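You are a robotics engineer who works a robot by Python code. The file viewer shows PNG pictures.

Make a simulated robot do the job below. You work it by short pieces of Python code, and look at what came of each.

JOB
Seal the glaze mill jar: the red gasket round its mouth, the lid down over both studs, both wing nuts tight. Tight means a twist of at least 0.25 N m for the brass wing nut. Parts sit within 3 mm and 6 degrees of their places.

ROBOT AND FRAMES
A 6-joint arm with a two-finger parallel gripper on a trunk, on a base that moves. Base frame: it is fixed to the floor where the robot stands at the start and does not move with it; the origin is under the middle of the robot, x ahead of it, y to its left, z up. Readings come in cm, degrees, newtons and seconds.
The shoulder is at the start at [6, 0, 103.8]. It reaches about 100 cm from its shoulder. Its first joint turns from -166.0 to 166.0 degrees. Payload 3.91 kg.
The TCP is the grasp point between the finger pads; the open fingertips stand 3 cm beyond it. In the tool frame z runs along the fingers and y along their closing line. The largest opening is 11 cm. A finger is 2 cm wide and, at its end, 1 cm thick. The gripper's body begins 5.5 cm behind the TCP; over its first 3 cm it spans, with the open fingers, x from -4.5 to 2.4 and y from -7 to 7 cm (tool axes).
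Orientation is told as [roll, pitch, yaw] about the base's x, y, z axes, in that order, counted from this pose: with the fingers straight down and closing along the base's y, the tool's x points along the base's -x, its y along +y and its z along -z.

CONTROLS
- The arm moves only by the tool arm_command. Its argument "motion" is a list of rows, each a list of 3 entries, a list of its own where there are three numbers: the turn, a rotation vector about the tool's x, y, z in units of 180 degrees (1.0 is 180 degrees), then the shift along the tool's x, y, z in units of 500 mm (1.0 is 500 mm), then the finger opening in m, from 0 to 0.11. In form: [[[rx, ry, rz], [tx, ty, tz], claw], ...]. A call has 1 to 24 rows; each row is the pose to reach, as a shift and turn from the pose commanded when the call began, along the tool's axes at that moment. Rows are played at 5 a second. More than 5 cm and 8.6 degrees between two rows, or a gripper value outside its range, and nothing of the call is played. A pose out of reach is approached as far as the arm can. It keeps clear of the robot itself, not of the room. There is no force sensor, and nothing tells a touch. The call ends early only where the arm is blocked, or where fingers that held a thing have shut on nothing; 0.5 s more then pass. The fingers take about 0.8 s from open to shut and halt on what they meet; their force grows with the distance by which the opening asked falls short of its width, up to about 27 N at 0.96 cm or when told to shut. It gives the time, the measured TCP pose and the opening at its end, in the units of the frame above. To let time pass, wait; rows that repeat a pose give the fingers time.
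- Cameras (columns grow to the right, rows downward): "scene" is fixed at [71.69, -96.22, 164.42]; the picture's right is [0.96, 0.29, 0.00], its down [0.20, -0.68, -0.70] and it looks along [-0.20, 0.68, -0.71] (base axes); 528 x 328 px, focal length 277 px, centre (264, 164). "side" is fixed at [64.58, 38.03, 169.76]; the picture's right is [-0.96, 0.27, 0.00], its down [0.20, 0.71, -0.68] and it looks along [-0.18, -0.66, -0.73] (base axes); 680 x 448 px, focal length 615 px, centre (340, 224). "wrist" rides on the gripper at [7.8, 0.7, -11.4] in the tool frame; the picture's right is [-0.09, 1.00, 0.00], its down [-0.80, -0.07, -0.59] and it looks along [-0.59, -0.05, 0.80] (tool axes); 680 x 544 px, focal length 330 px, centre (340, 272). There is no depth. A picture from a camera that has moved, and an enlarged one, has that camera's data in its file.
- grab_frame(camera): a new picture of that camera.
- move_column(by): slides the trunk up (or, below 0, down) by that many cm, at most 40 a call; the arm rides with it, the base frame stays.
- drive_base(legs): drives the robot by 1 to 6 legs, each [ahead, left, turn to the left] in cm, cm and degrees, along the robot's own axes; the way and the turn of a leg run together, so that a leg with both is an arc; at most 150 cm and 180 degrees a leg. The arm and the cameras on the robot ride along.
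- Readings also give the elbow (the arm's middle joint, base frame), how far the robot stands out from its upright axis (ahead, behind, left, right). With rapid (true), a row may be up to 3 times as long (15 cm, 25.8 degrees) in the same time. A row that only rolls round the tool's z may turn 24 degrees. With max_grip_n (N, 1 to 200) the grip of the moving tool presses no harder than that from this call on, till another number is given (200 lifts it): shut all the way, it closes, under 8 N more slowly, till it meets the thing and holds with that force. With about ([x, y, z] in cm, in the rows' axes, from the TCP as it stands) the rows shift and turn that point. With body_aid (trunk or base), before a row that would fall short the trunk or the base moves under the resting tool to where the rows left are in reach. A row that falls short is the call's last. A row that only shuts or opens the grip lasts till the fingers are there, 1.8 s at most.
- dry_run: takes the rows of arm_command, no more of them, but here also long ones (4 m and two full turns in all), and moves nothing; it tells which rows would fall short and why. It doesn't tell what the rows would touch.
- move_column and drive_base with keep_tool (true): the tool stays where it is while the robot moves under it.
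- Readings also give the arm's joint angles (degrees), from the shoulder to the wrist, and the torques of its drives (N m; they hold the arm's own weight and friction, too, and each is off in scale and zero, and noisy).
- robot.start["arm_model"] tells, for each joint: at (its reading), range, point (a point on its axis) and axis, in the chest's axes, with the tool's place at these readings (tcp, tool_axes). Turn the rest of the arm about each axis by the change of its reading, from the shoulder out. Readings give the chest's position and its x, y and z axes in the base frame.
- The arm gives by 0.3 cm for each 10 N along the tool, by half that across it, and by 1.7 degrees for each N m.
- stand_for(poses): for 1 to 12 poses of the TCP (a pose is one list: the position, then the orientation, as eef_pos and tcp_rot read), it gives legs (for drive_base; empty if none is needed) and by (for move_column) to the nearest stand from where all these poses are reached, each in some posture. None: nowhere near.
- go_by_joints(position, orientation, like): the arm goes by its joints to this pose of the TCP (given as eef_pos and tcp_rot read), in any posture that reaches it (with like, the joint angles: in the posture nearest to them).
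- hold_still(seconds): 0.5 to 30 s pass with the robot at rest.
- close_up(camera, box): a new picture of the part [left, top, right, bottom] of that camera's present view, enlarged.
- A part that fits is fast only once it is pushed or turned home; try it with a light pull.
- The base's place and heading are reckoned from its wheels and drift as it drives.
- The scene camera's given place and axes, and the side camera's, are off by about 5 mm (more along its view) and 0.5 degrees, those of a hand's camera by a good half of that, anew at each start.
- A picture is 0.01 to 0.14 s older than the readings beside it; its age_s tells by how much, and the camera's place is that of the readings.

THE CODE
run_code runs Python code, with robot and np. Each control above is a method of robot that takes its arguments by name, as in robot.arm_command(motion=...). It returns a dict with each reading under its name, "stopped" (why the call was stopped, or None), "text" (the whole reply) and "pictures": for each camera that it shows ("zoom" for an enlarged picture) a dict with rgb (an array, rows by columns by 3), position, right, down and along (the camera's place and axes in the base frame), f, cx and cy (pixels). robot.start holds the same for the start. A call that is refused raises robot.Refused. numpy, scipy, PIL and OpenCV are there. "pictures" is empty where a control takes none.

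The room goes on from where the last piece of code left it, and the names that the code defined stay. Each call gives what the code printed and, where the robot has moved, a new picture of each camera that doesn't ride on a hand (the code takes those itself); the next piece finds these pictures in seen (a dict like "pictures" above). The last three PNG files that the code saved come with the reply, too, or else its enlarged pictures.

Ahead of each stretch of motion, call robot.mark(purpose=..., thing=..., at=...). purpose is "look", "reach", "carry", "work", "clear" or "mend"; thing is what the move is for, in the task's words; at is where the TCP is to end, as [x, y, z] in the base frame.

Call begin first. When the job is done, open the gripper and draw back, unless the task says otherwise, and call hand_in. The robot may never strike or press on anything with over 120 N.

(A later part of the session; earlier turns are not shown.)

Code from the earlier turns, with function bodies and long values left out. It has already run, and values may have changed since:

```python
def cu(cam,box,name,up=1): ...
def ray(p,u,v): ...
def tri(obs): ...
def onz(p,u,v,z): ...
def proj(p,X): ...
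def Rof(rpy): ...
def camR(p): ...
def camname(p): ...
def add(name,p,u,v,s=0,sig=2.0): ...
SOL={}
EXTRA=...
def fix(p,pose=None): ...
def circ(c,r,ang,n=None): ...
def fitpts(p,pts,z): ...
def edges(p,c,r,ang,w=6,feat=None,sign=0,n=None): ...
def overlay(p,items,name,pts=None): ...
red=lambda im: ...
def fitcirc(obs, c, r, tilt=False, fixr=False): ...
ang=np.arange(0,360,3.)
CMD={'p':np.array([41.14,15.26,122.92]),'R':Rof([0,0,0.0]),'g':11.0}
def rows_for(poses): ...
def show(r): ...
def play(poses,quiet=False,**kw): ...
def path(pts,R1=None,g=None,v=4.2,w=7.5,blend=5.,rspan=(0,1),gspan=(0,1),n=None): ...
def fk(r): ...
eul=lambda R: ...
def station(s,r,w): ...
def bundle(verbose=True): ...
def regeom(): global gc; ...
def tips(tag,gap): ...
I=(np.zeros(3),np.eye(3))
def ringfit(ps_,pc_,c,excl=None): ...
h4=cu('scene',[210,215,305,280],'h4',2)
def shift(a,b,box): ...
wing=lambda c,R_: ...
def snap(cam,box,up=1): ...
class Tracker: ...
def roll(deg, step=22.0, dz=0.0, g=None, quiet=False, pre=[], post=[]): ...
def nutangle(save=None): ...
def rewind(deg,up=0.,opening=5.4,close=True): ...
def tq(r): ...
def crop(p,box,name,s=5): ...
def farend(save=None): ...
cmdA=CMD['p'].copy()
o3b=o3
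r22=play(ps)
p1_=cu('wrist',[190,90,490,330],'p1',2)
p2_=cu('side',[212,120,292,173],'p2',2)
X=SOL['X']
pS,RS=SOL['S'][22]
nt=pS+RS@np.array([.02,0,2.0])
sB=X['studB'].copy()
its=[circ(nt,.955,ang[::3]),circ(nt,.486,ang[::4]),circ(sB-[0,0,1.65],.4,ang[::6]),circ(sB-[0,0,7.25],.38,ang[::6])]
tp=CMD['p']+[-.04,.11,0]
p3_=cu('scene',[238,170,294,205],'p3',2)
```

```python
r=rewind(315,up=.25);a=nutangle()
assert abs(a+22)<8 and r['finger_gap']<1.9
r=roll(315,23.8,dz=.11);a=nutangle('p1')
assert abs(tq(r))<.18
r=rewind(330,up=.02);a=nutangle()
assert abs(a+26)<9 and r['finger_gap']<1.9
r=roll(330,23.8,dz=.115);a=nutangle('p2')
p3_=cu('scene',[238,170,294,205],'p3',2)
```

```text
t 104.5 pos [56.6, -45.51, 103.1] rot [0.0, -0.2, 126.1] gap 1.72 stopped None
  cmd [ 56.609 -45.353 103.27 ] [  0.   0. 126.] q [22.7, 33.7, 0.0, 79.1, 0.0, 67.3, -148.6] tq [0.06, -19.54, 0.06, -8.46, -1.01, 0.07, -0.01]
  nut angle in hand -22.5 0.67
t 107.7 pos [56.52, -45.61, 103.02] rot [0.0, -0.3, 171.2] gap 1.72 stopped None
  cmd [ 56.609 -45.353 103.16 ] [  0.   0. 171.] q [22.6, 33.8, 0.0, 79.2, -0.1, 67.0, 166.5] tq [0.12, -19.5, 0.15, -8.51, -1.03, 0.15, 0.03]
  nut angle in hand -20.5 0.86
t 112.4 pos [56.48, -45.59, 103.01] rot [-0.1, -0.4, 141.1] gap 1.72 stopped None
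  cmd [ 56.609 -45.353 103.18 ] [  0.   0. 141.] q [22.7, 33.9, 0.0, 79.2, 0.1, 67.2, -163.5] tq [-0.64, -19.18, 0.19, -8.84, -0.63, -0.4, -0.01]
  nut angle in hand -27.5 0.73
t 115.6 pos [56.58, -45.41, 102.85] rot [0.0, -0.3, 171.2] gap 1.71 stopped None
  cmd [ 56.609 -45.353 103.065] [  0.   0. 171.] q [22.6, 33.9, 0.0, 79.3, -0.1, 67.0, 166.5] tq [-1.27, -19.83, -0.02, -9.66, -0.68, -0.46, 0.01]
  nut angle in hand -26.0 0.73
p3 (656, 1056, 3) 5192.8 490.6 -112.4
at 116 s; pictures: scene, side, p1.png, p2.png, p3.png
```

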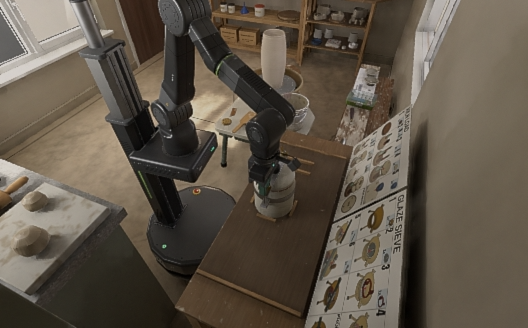

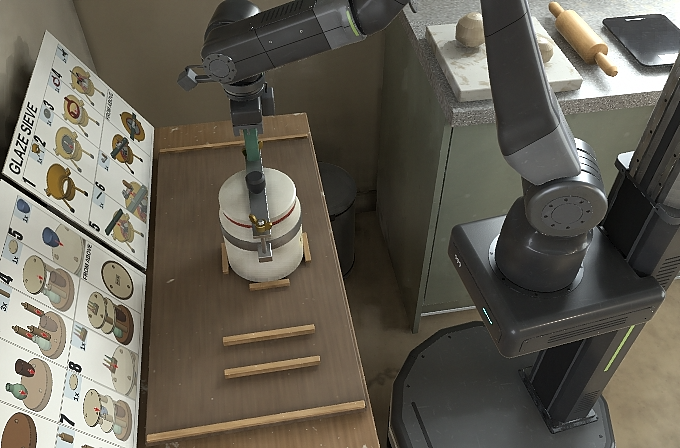

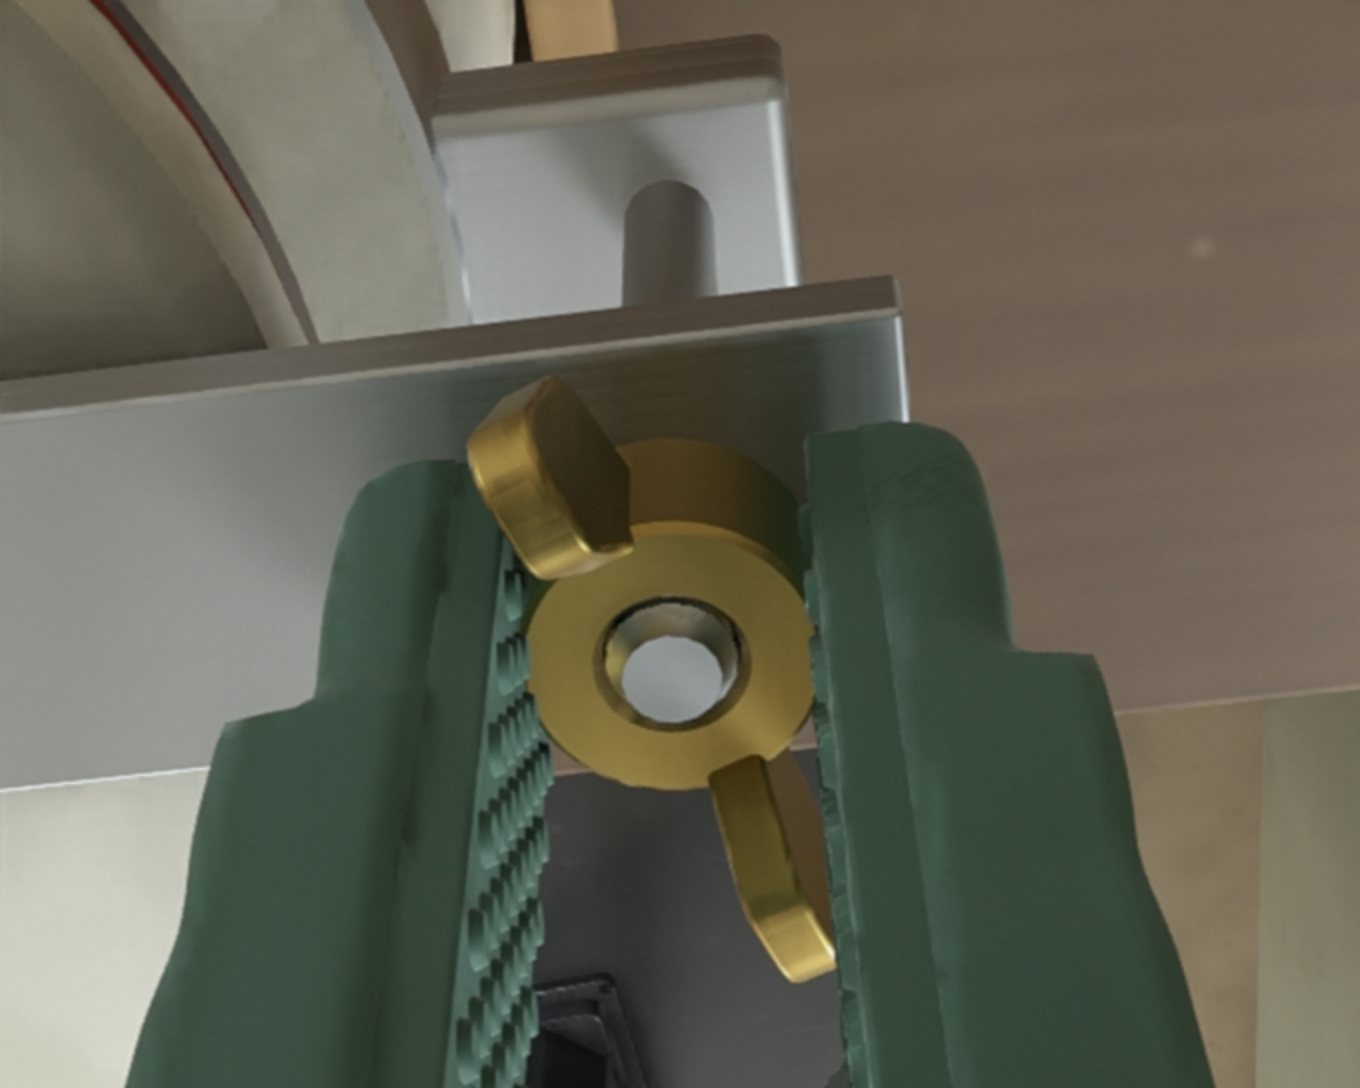

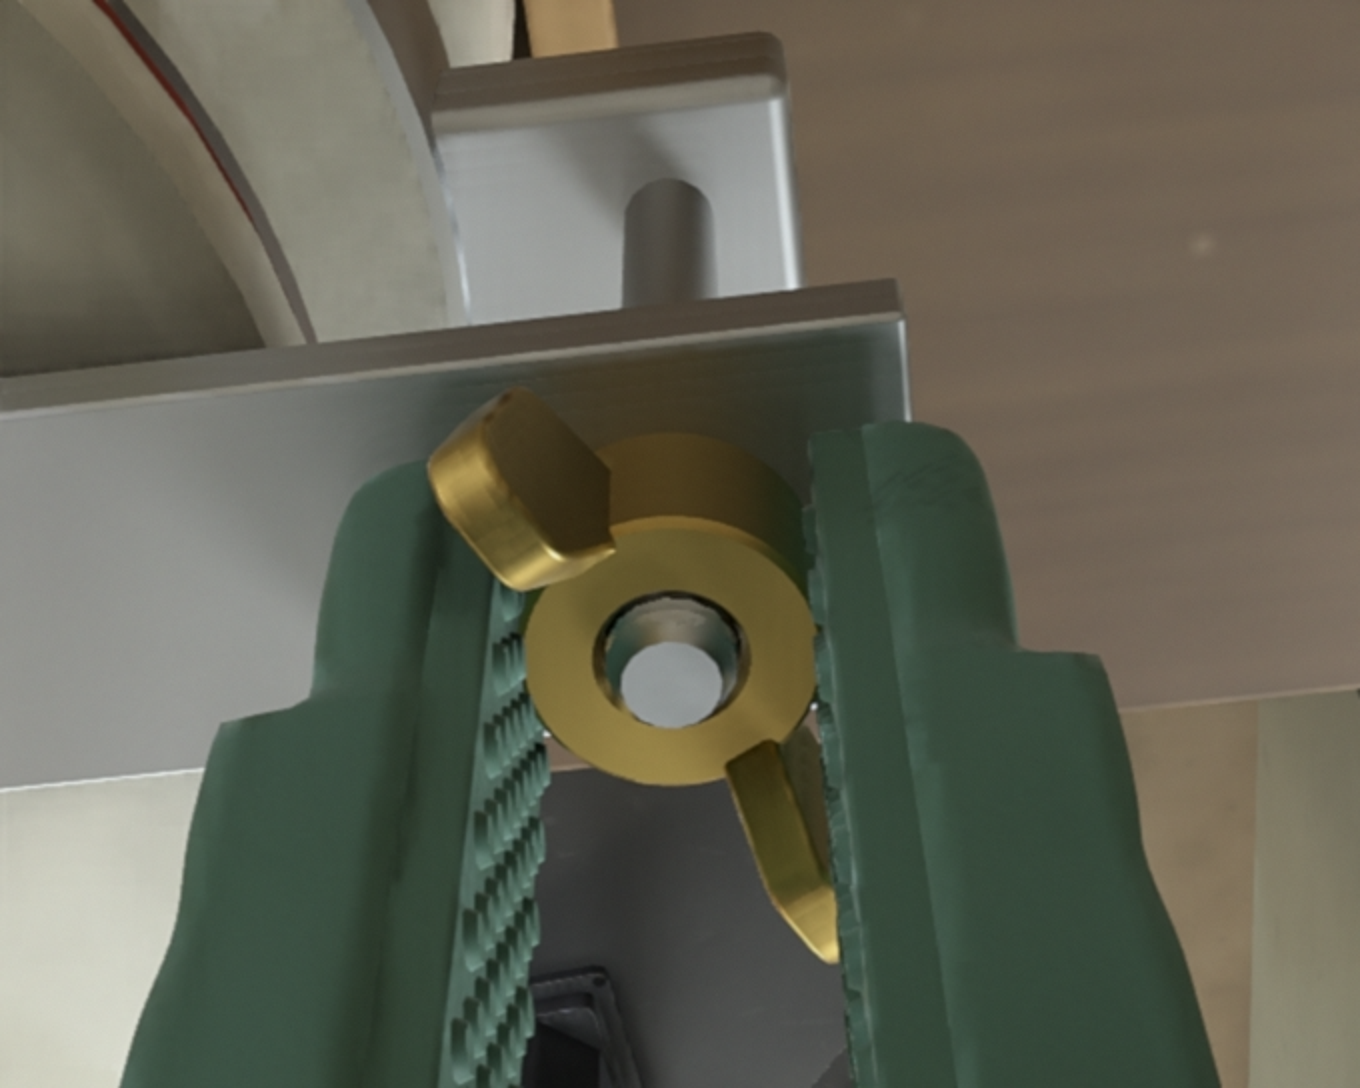

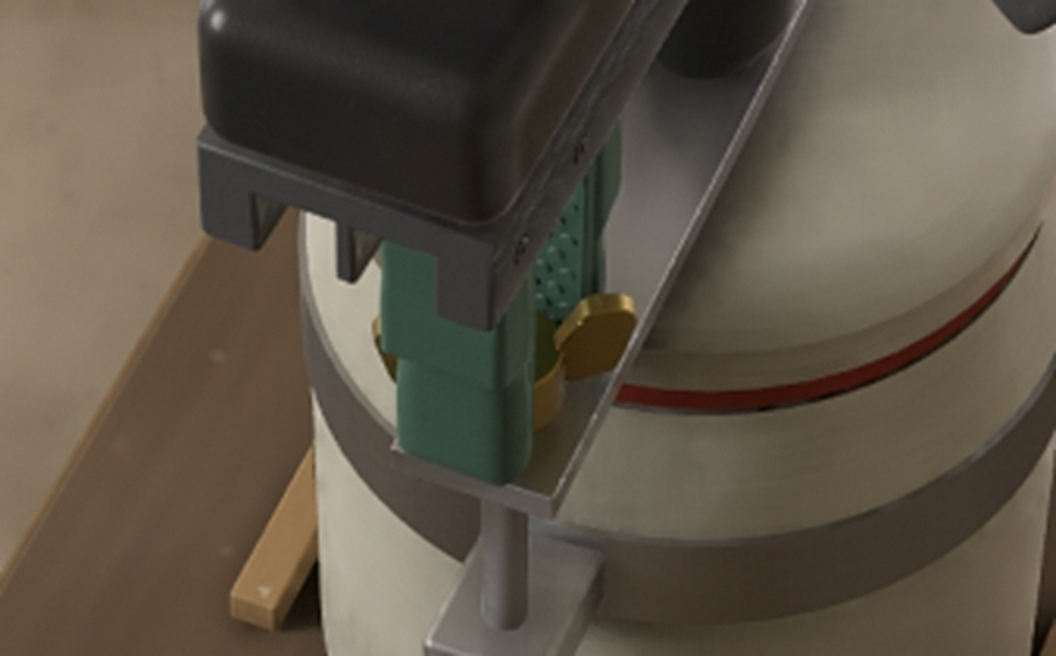

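```python
r=rewind(232,up=.03);a=nutangle()
assert abs(a-22)<8 and r['finger_gap']<1.9
r=roll(232,23.8,dz=.08);a=nutangle('p1')
assert abs(tq(r))<.18
r=rewind(315,up=.02);a=nutangle()
assert abs(a+23)<8 and r['finger_gap']<1.9
r=roll(190,23.8,dz=.065);a=nutangle('p2')
v0=cu('side',[222,192,302,245],'p3',2)
```

```text
t 119.9 pos [56.67, -45.55, 103.08] rot [0.2, 0.3, 43.3] gap 1.66 stopped None
  cmd [ 56.609 -45.353 103.095] [ 0.  0. 43.] q [22.6, 33.9, 0.0, 79.1, -0.1, 67.2, -65.6] tq [-1.55, -18.73, 0.09, -7.64, -0.43, -0.12, -0.02]
  nut angle in hand 22.0 0.63
t 122.4 pos [56.7, -45.4, 102.94] rot [-0.1, -0.2, 171.1] gap 1.66 stopped None
  cmd [ 56.609 -45.353 103.015] [  0.   0. 171.] q [22.7, 33.9, 0.0, 79.3, 0.0, 66.9, 166.4] tq [-0.08, -18.35, 0.37, -7.8, -0.66, 0.14, 0.01]
  nut angle in hand 20.5 0.73
t 127.2 pos [56.68, -45.37, 102.93] rot [0.0, 0.0, 126.2] gap 1.66 stopped None
  cmd [ 56.609 -45.353 103.035] [  0.   0. 126.] q [22.7, 33.8, 0.0, 79.5, 0.0, 66.7, -148.5] tq [-0.24, -19.18, 0.08, -8.82, -1.01, 0.15, 0.06]
  nut angle in hand -22.0 0.68
t 129.2 pos [56.55, -45.48, 102.91] rot [0.0, 0.0, -64.0] gap 1.66 stopped None
  cmd [ 56.609 -45.353 102.97 ] [  0.   0. -64.] q [22.7, 33.9, 0.0, 79.5, 0.0, 66.6, 41.5] tq [-0.02, -19.1, -0.03, -8.78, -0.71, 0.14, -0.02]
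  nut angle in hand -20.5 0.83
p3 (896, 1360, 3) 10404.4 1998.6 541.0
at 129 s; pictures: scene, side, p1.png, p2.png, p3.png
```

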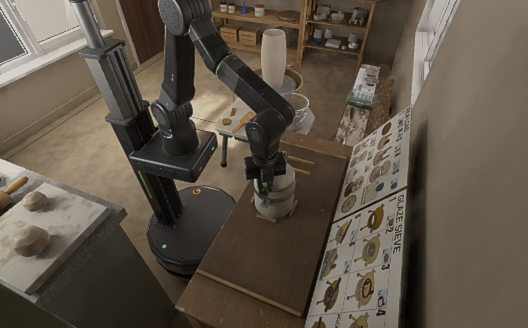

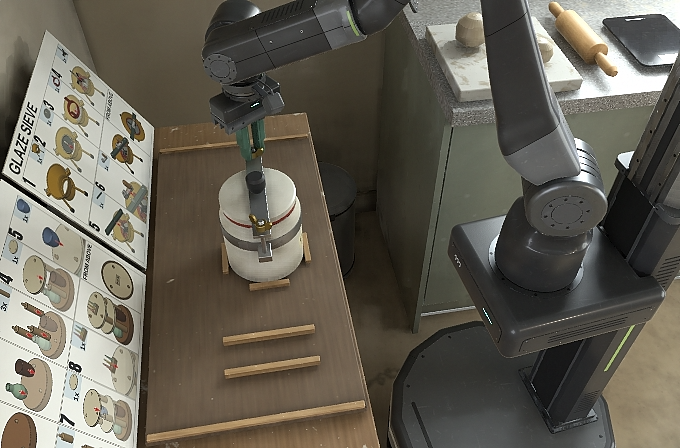

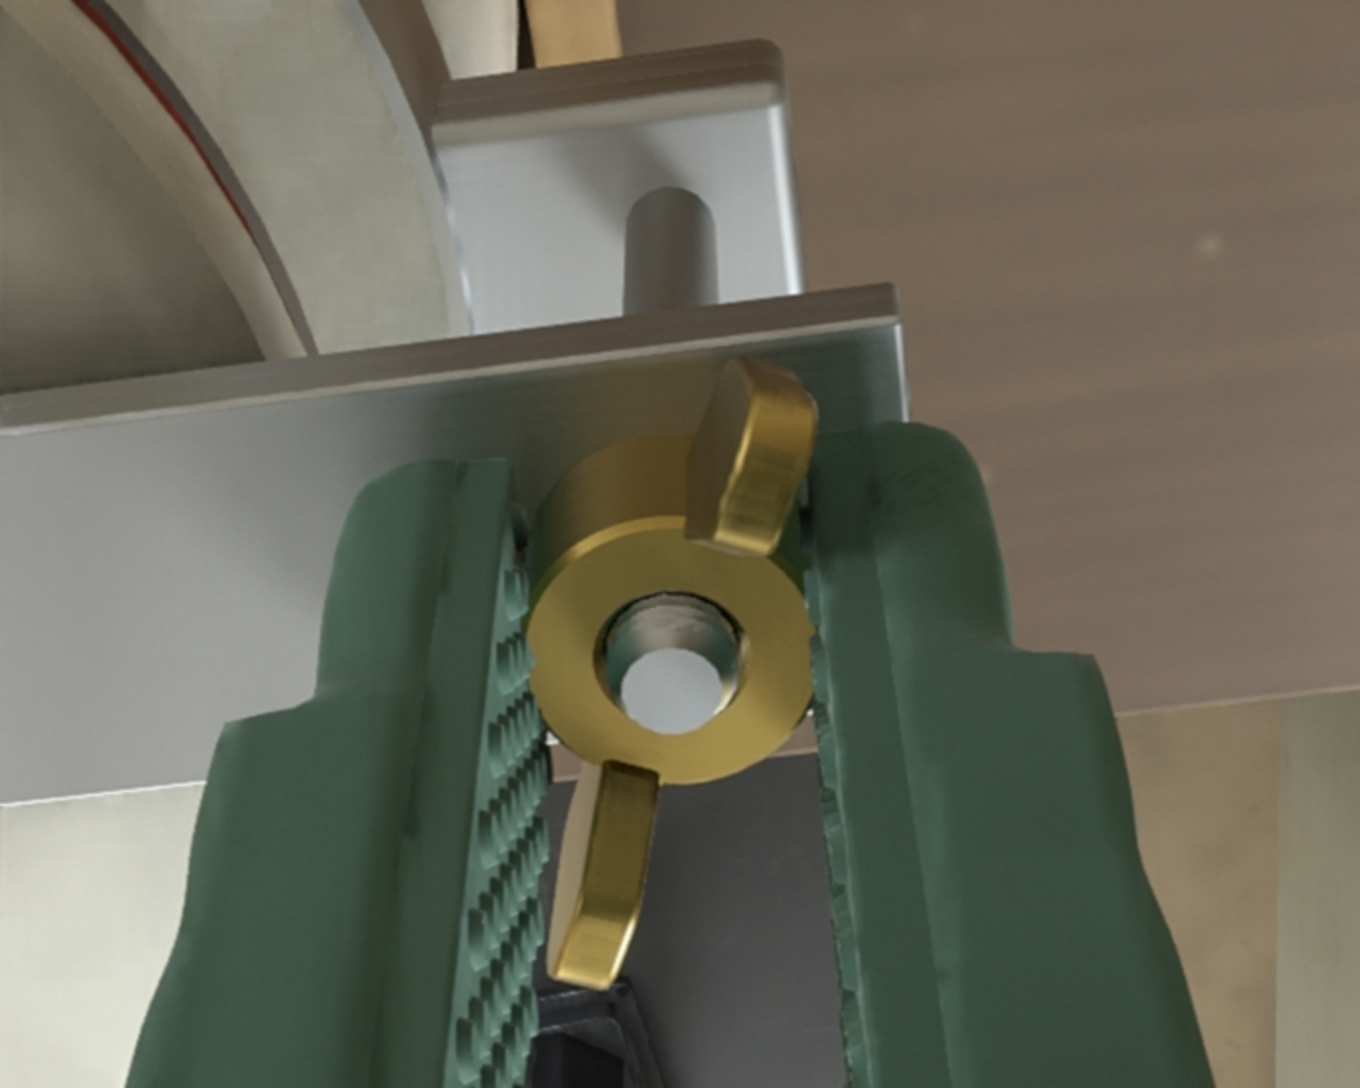

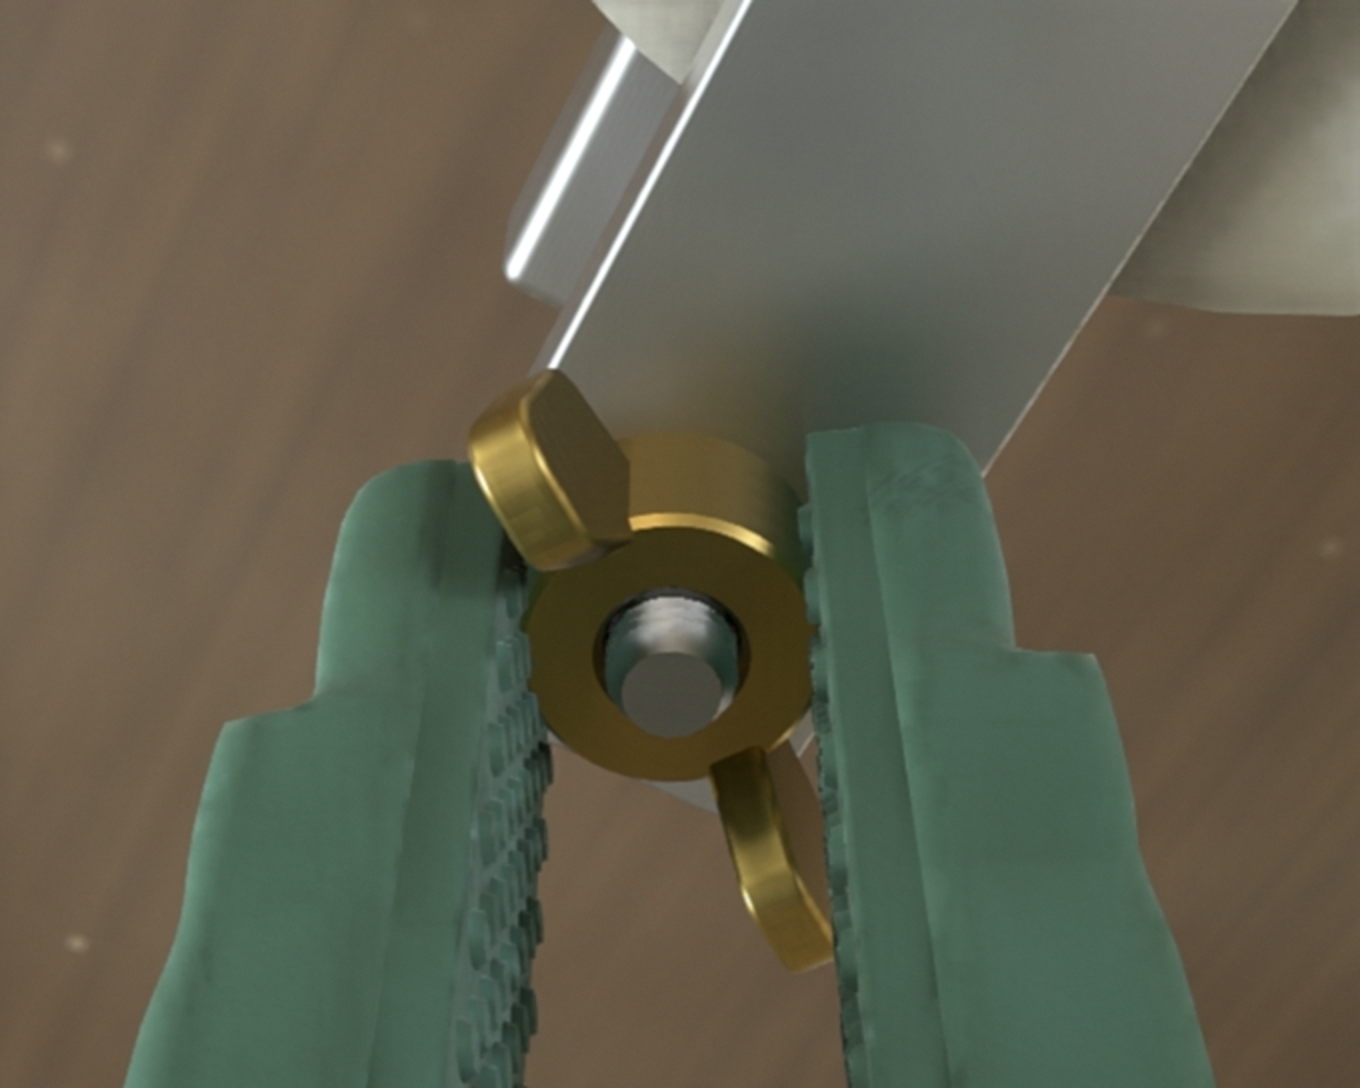

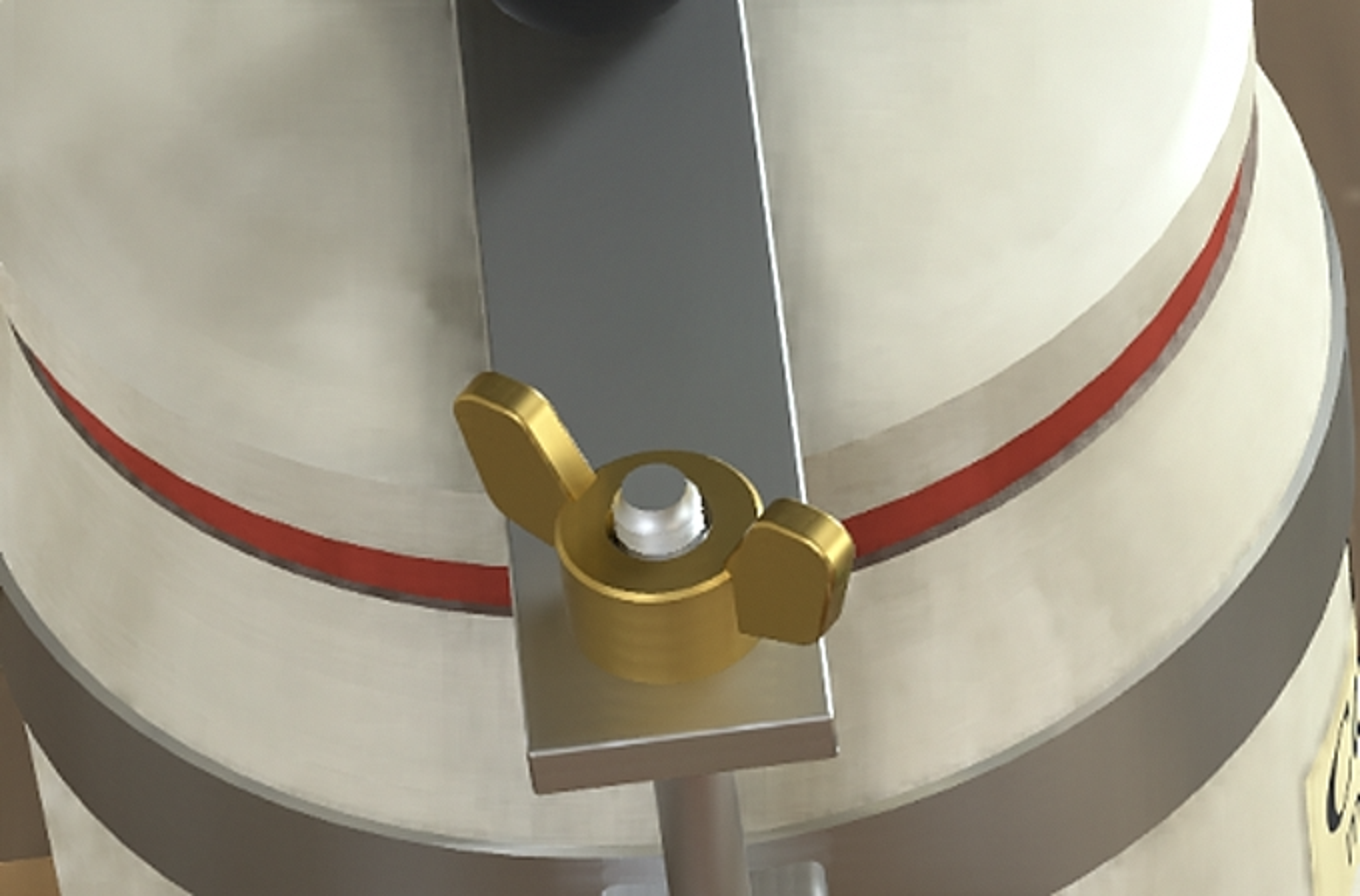

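```python
for d in (23,20,20,20,20,20):
    r=roll(d,23.8);a=nutangle('p2')
    if tq(r)>.17 or a<-25: break
v1=cu('side',[222,192,302,245],'p3',2)
```

```text
t 129.9 pos [56.55, -45.46, 102.9] rot [-0.3, -0.1, -86.9] gap 1.66 stopped None
  cmd [ 56.609 -45.353 102.97 ] [  0.   0. -87.] q [22.6, 34.0, 0.0, 79.3, -0.2, 66.8, 64.6] tq [-0.33, -19.33, 0.03, -9.49, -0.46, -0.32, 0.2]
  nut angle in hand -21.5 0.82
p3 (896, 1360, 3) 10404.4 1998.6 541.0
at 130 s; pictures: scene, side, p2.png, p3.png
```

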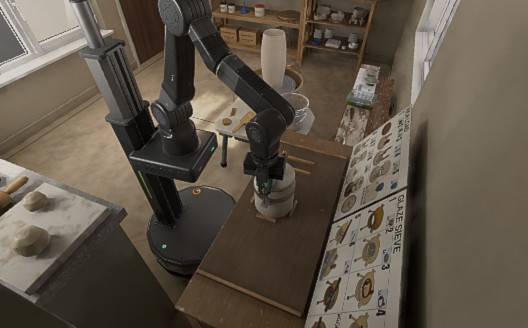

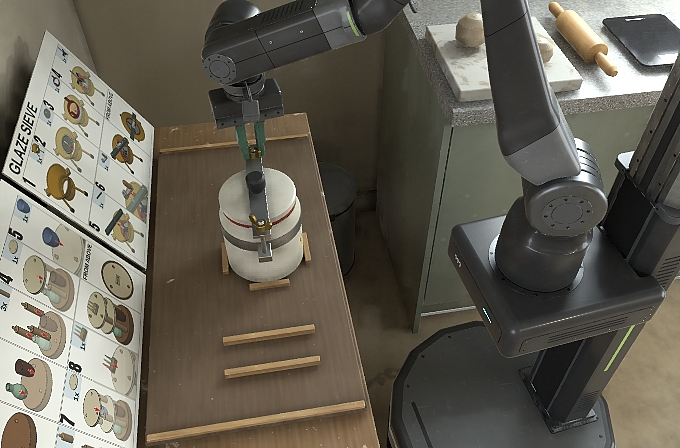

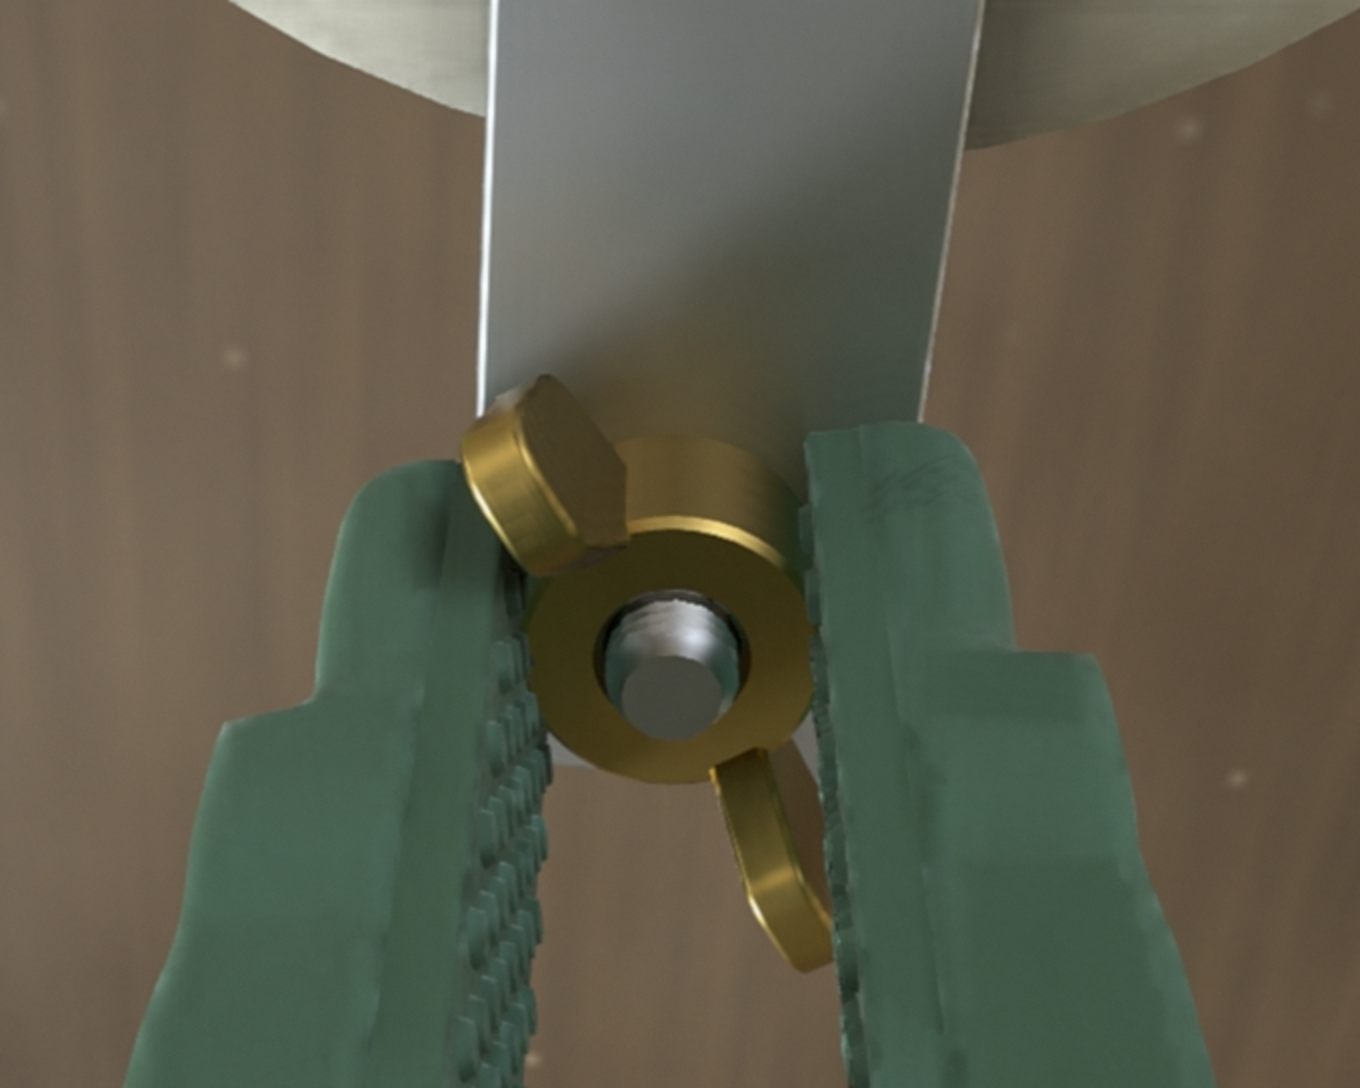

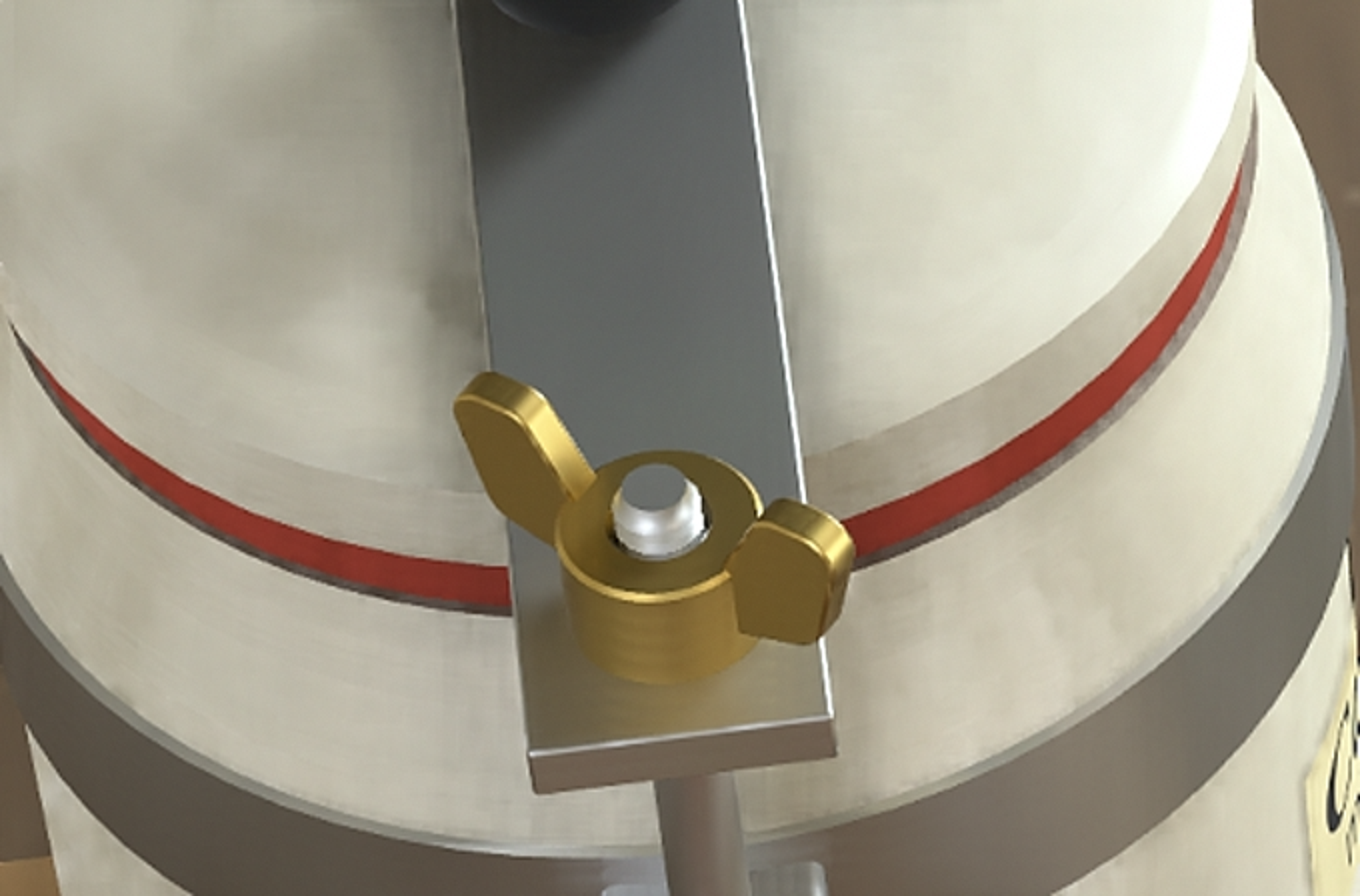

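```python
for i in range(6):
    r=roll(8,23.8);a=nutangle('p2')
    if tq(r)>.44 or a<-31: break
v1=cu('side',[215,135,315,262],'p3',2)
```

```text
t 130.6 pos [56.55, -45.45, 102.9] rot [-0.3, 0.1, -94.5] gap 1.67 stopped None
  cmd [ 56.609 -45.353 102.97 ] [  0.   0. -95.] q [22.7, 34.0, 0.0, 79.3, 0.0, 66.9, 72.2] tq [0.34, -19.37, 0.11, -8.64, -0.63, 0.05, 0.28]
  nut angle in hand -22.5 0.8
t 131.2 pos [56.62, -45.36, 102.89] rot [-0.3, 0.2, -102.4] gap 1.72 stopped None
  cmd [ 56.609 -45.353 102.97 ] [   0.    0. -103.] q [22.6, 33.9, 0.0, 79.4, 0.0, 66.8, 80.1] tq [0.2, -19.01, 0.24, -8.25, -0.76, 0.38, 0.21]
  nut angle in hand -26.5 0.76
t 132.3 pos [56.61, -45.4, 102.89] rot [-0.2, 0.1, -110.3] gap 1.78 stopped None
  cmd [ 56.609 -45.353 102.97 ] [   0.    0. -111.] q [22.7, 33.9, 0.0, 79.4, 0.1, 66.8, 87.8] tq [-1.27, -19.96, 0.37, -8.14, -0.37, 0.29, 0.25]
  nut angle in hand -28.0 0.65
t 133.0 pos [56.6, -45.41, 102.89] rot [-0.1, 0.1, -118.4] gap 1.8 stopped None
  cmd [ 56.609 -45.353 102.97 ] [   0.    0. -119.] q [22.7, 33.9, 0.0, 79.4, 0.1, 66.7, 95.8] tq [-1.27, -19.95, -0.07, -7.72, -0.06, 0.52, 0.43]
  nut angle in hand -29.5 0.63
t 133.5 pos [56.59, -45.41, 102.89] rot [-0.1, 0.0, -125.8] gap 1.81 stopped None
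  cmd [ 56.609 -45.353 102.97 ] [   0.    0. -127.] q [22.7, 33.8, 0.0, 79.5, 0.1, 66.6, 103.4] tq [-0.59, -20.06, 0.02, -7.36, -0.16, 0.32, 0.51]
  nut angle in hand -30.0 0.61
p3 (896, 1360, 3) 4342.0 1209.2 628.0
at 133 s; pictures: scene, side, p2.png, p3.png
```

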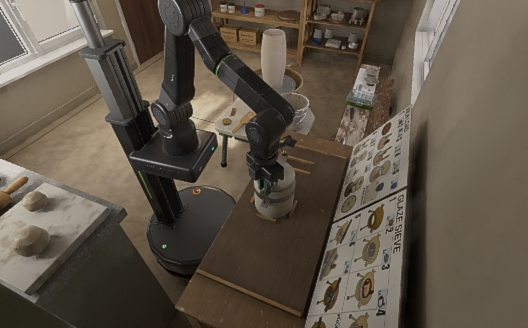

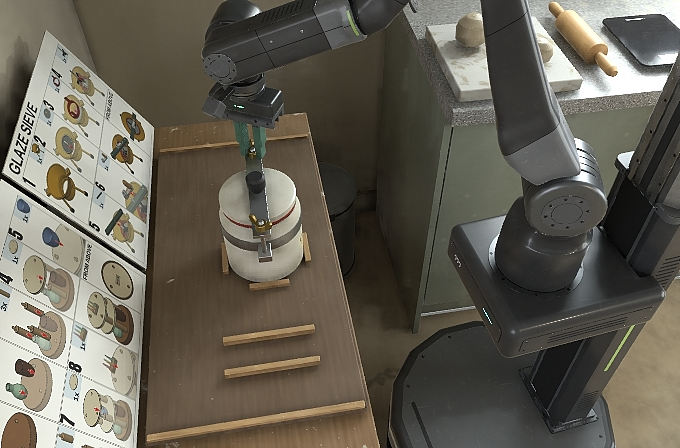

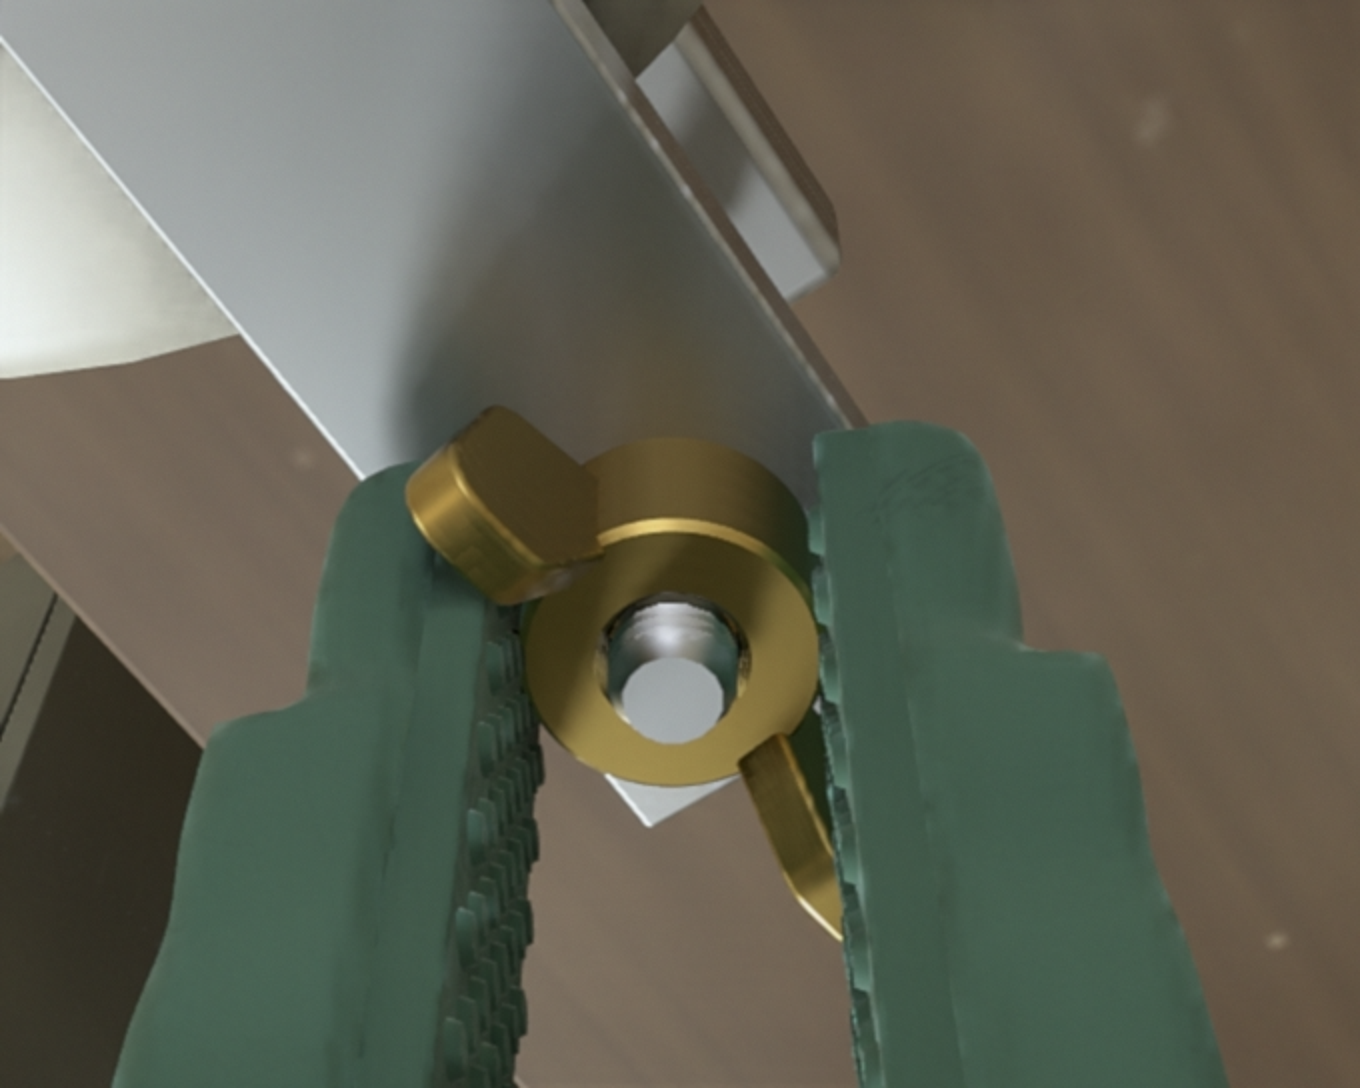

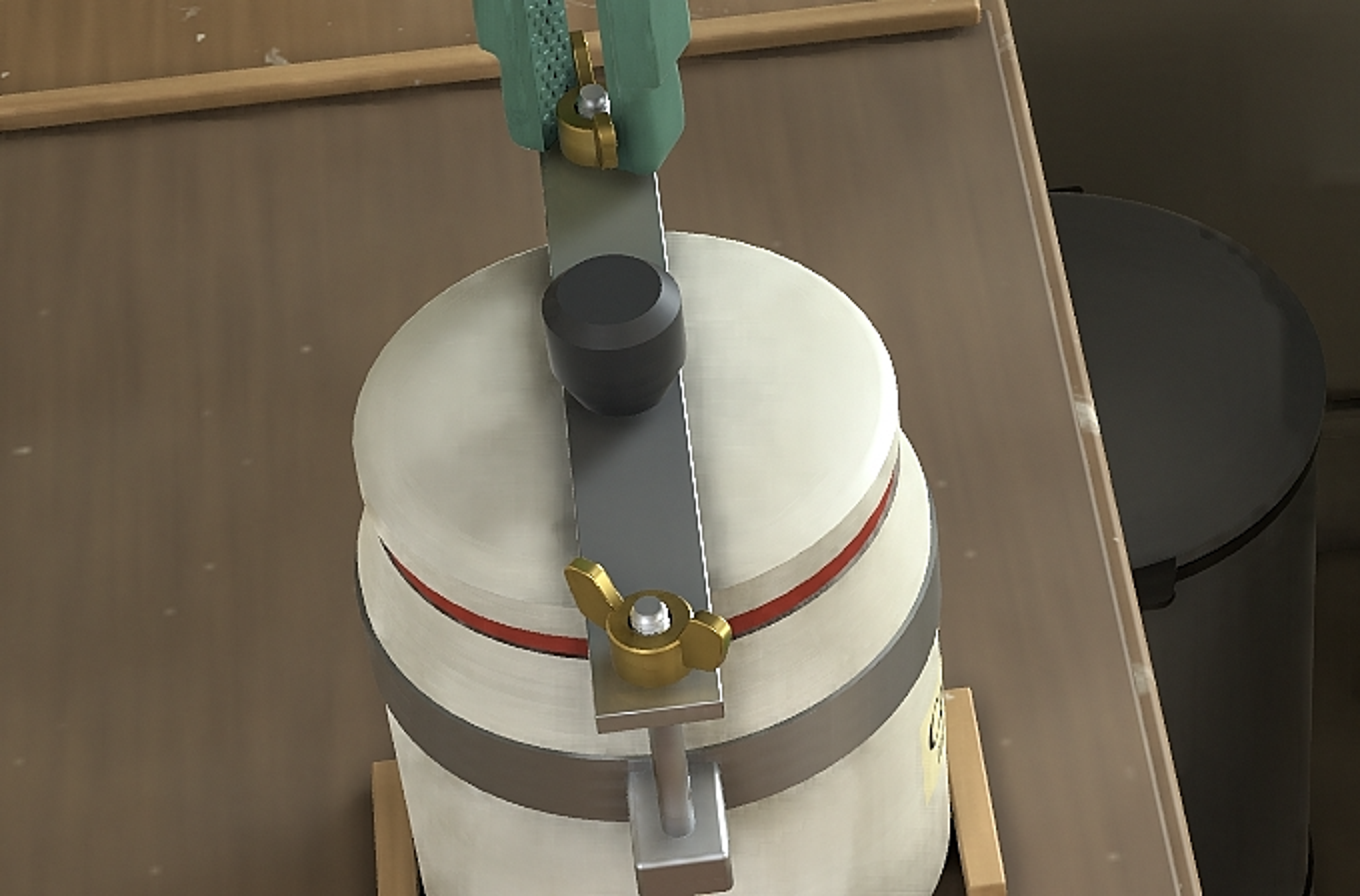

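```python
p0=CMD['p'].copy()
robot.mark(purpose='clear',thing='second brass wing nut',at=[float(p0[0]),float(p0[1]),107.5])
play([(p0,CMD['R'],4.2)]);aB=nutangle('p1')
tp=cmdA+[0,.05,0]
robot.mark(purpose='reach',thing='brass wing nut',at=[float(a) for a in tp])
ps=path([[p0[0],p0[1],107.8],[tp[0],tp[1],107.8],tp],Rof([0,0,-72.]),4.2,blend=2.4,v=2.6,w=8.2,rspan=(.13,.84))
for p,R_,_ in ps: print(p,eul(R_)[2].round(1))
r=play(ps);a=nutangle('p2')
v2=cu('scene',[235,150,307,205],'p3',2)
```

```text
t 134.2 pos [56.45, -45.42, 102.83] rot [-0.1, 0.1, -126.7] gap 4.2 stopped None
  cmd [ 56.609 -45.353 102.97 ] [   0.    0. -127.] q [22.7, 33.8, 0.0, 79.6, 0.2, 66.7, 104.3] tq [-0.13, -19.35, -0.03, -8.7, -0.82, 0.08, 0.09]
  nut angle in hand -36.5 0.81
[ 56.609 -45.353 103.816] -127.0
[ 56.609 -45.349 105.507] -127.0
[ 56.733 -44.181 107.582] -121.6
[ 56.998 -41.686 107.8  ] -113.8
[ 57.266 -39.163 107.8  ] -106.1
[ 57.534 -36.64  107.8  ] -98.3
[ 57.802 -34.117 107.8  ] -90.6
[ 58.07  -31.595 107.8  ] -82.8
[ 58.335 -29.098 107.59 ] -75.1
[ 58.461 -27.914 105.526] -72.0
[ 58.461 -27.909 103.834] -72.0
[ 58.461 -27.909 102.989] -72.0
t 137.6 pos [58.54, -27.91, 103.03] rot [0.1, -0.2, -72.2] gap 4.2 stopped None
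  cmd [ 58.461 -27.909 102.989] [  0.   0. -72.] q [2.0, 29.1, 0.0, 87.0, -0.1, 63.7, 70.6] tq [0.0, -16.89, 0.17, -8.41, -0.72, 0.02, -0.03]
  nut angle in hand -26.0 0.91
p3 (656, 1056, 3) 3304.4 444.6 167.0
at 138 s; pictures: scene, side, p1.png, p2.png, p3.png
```

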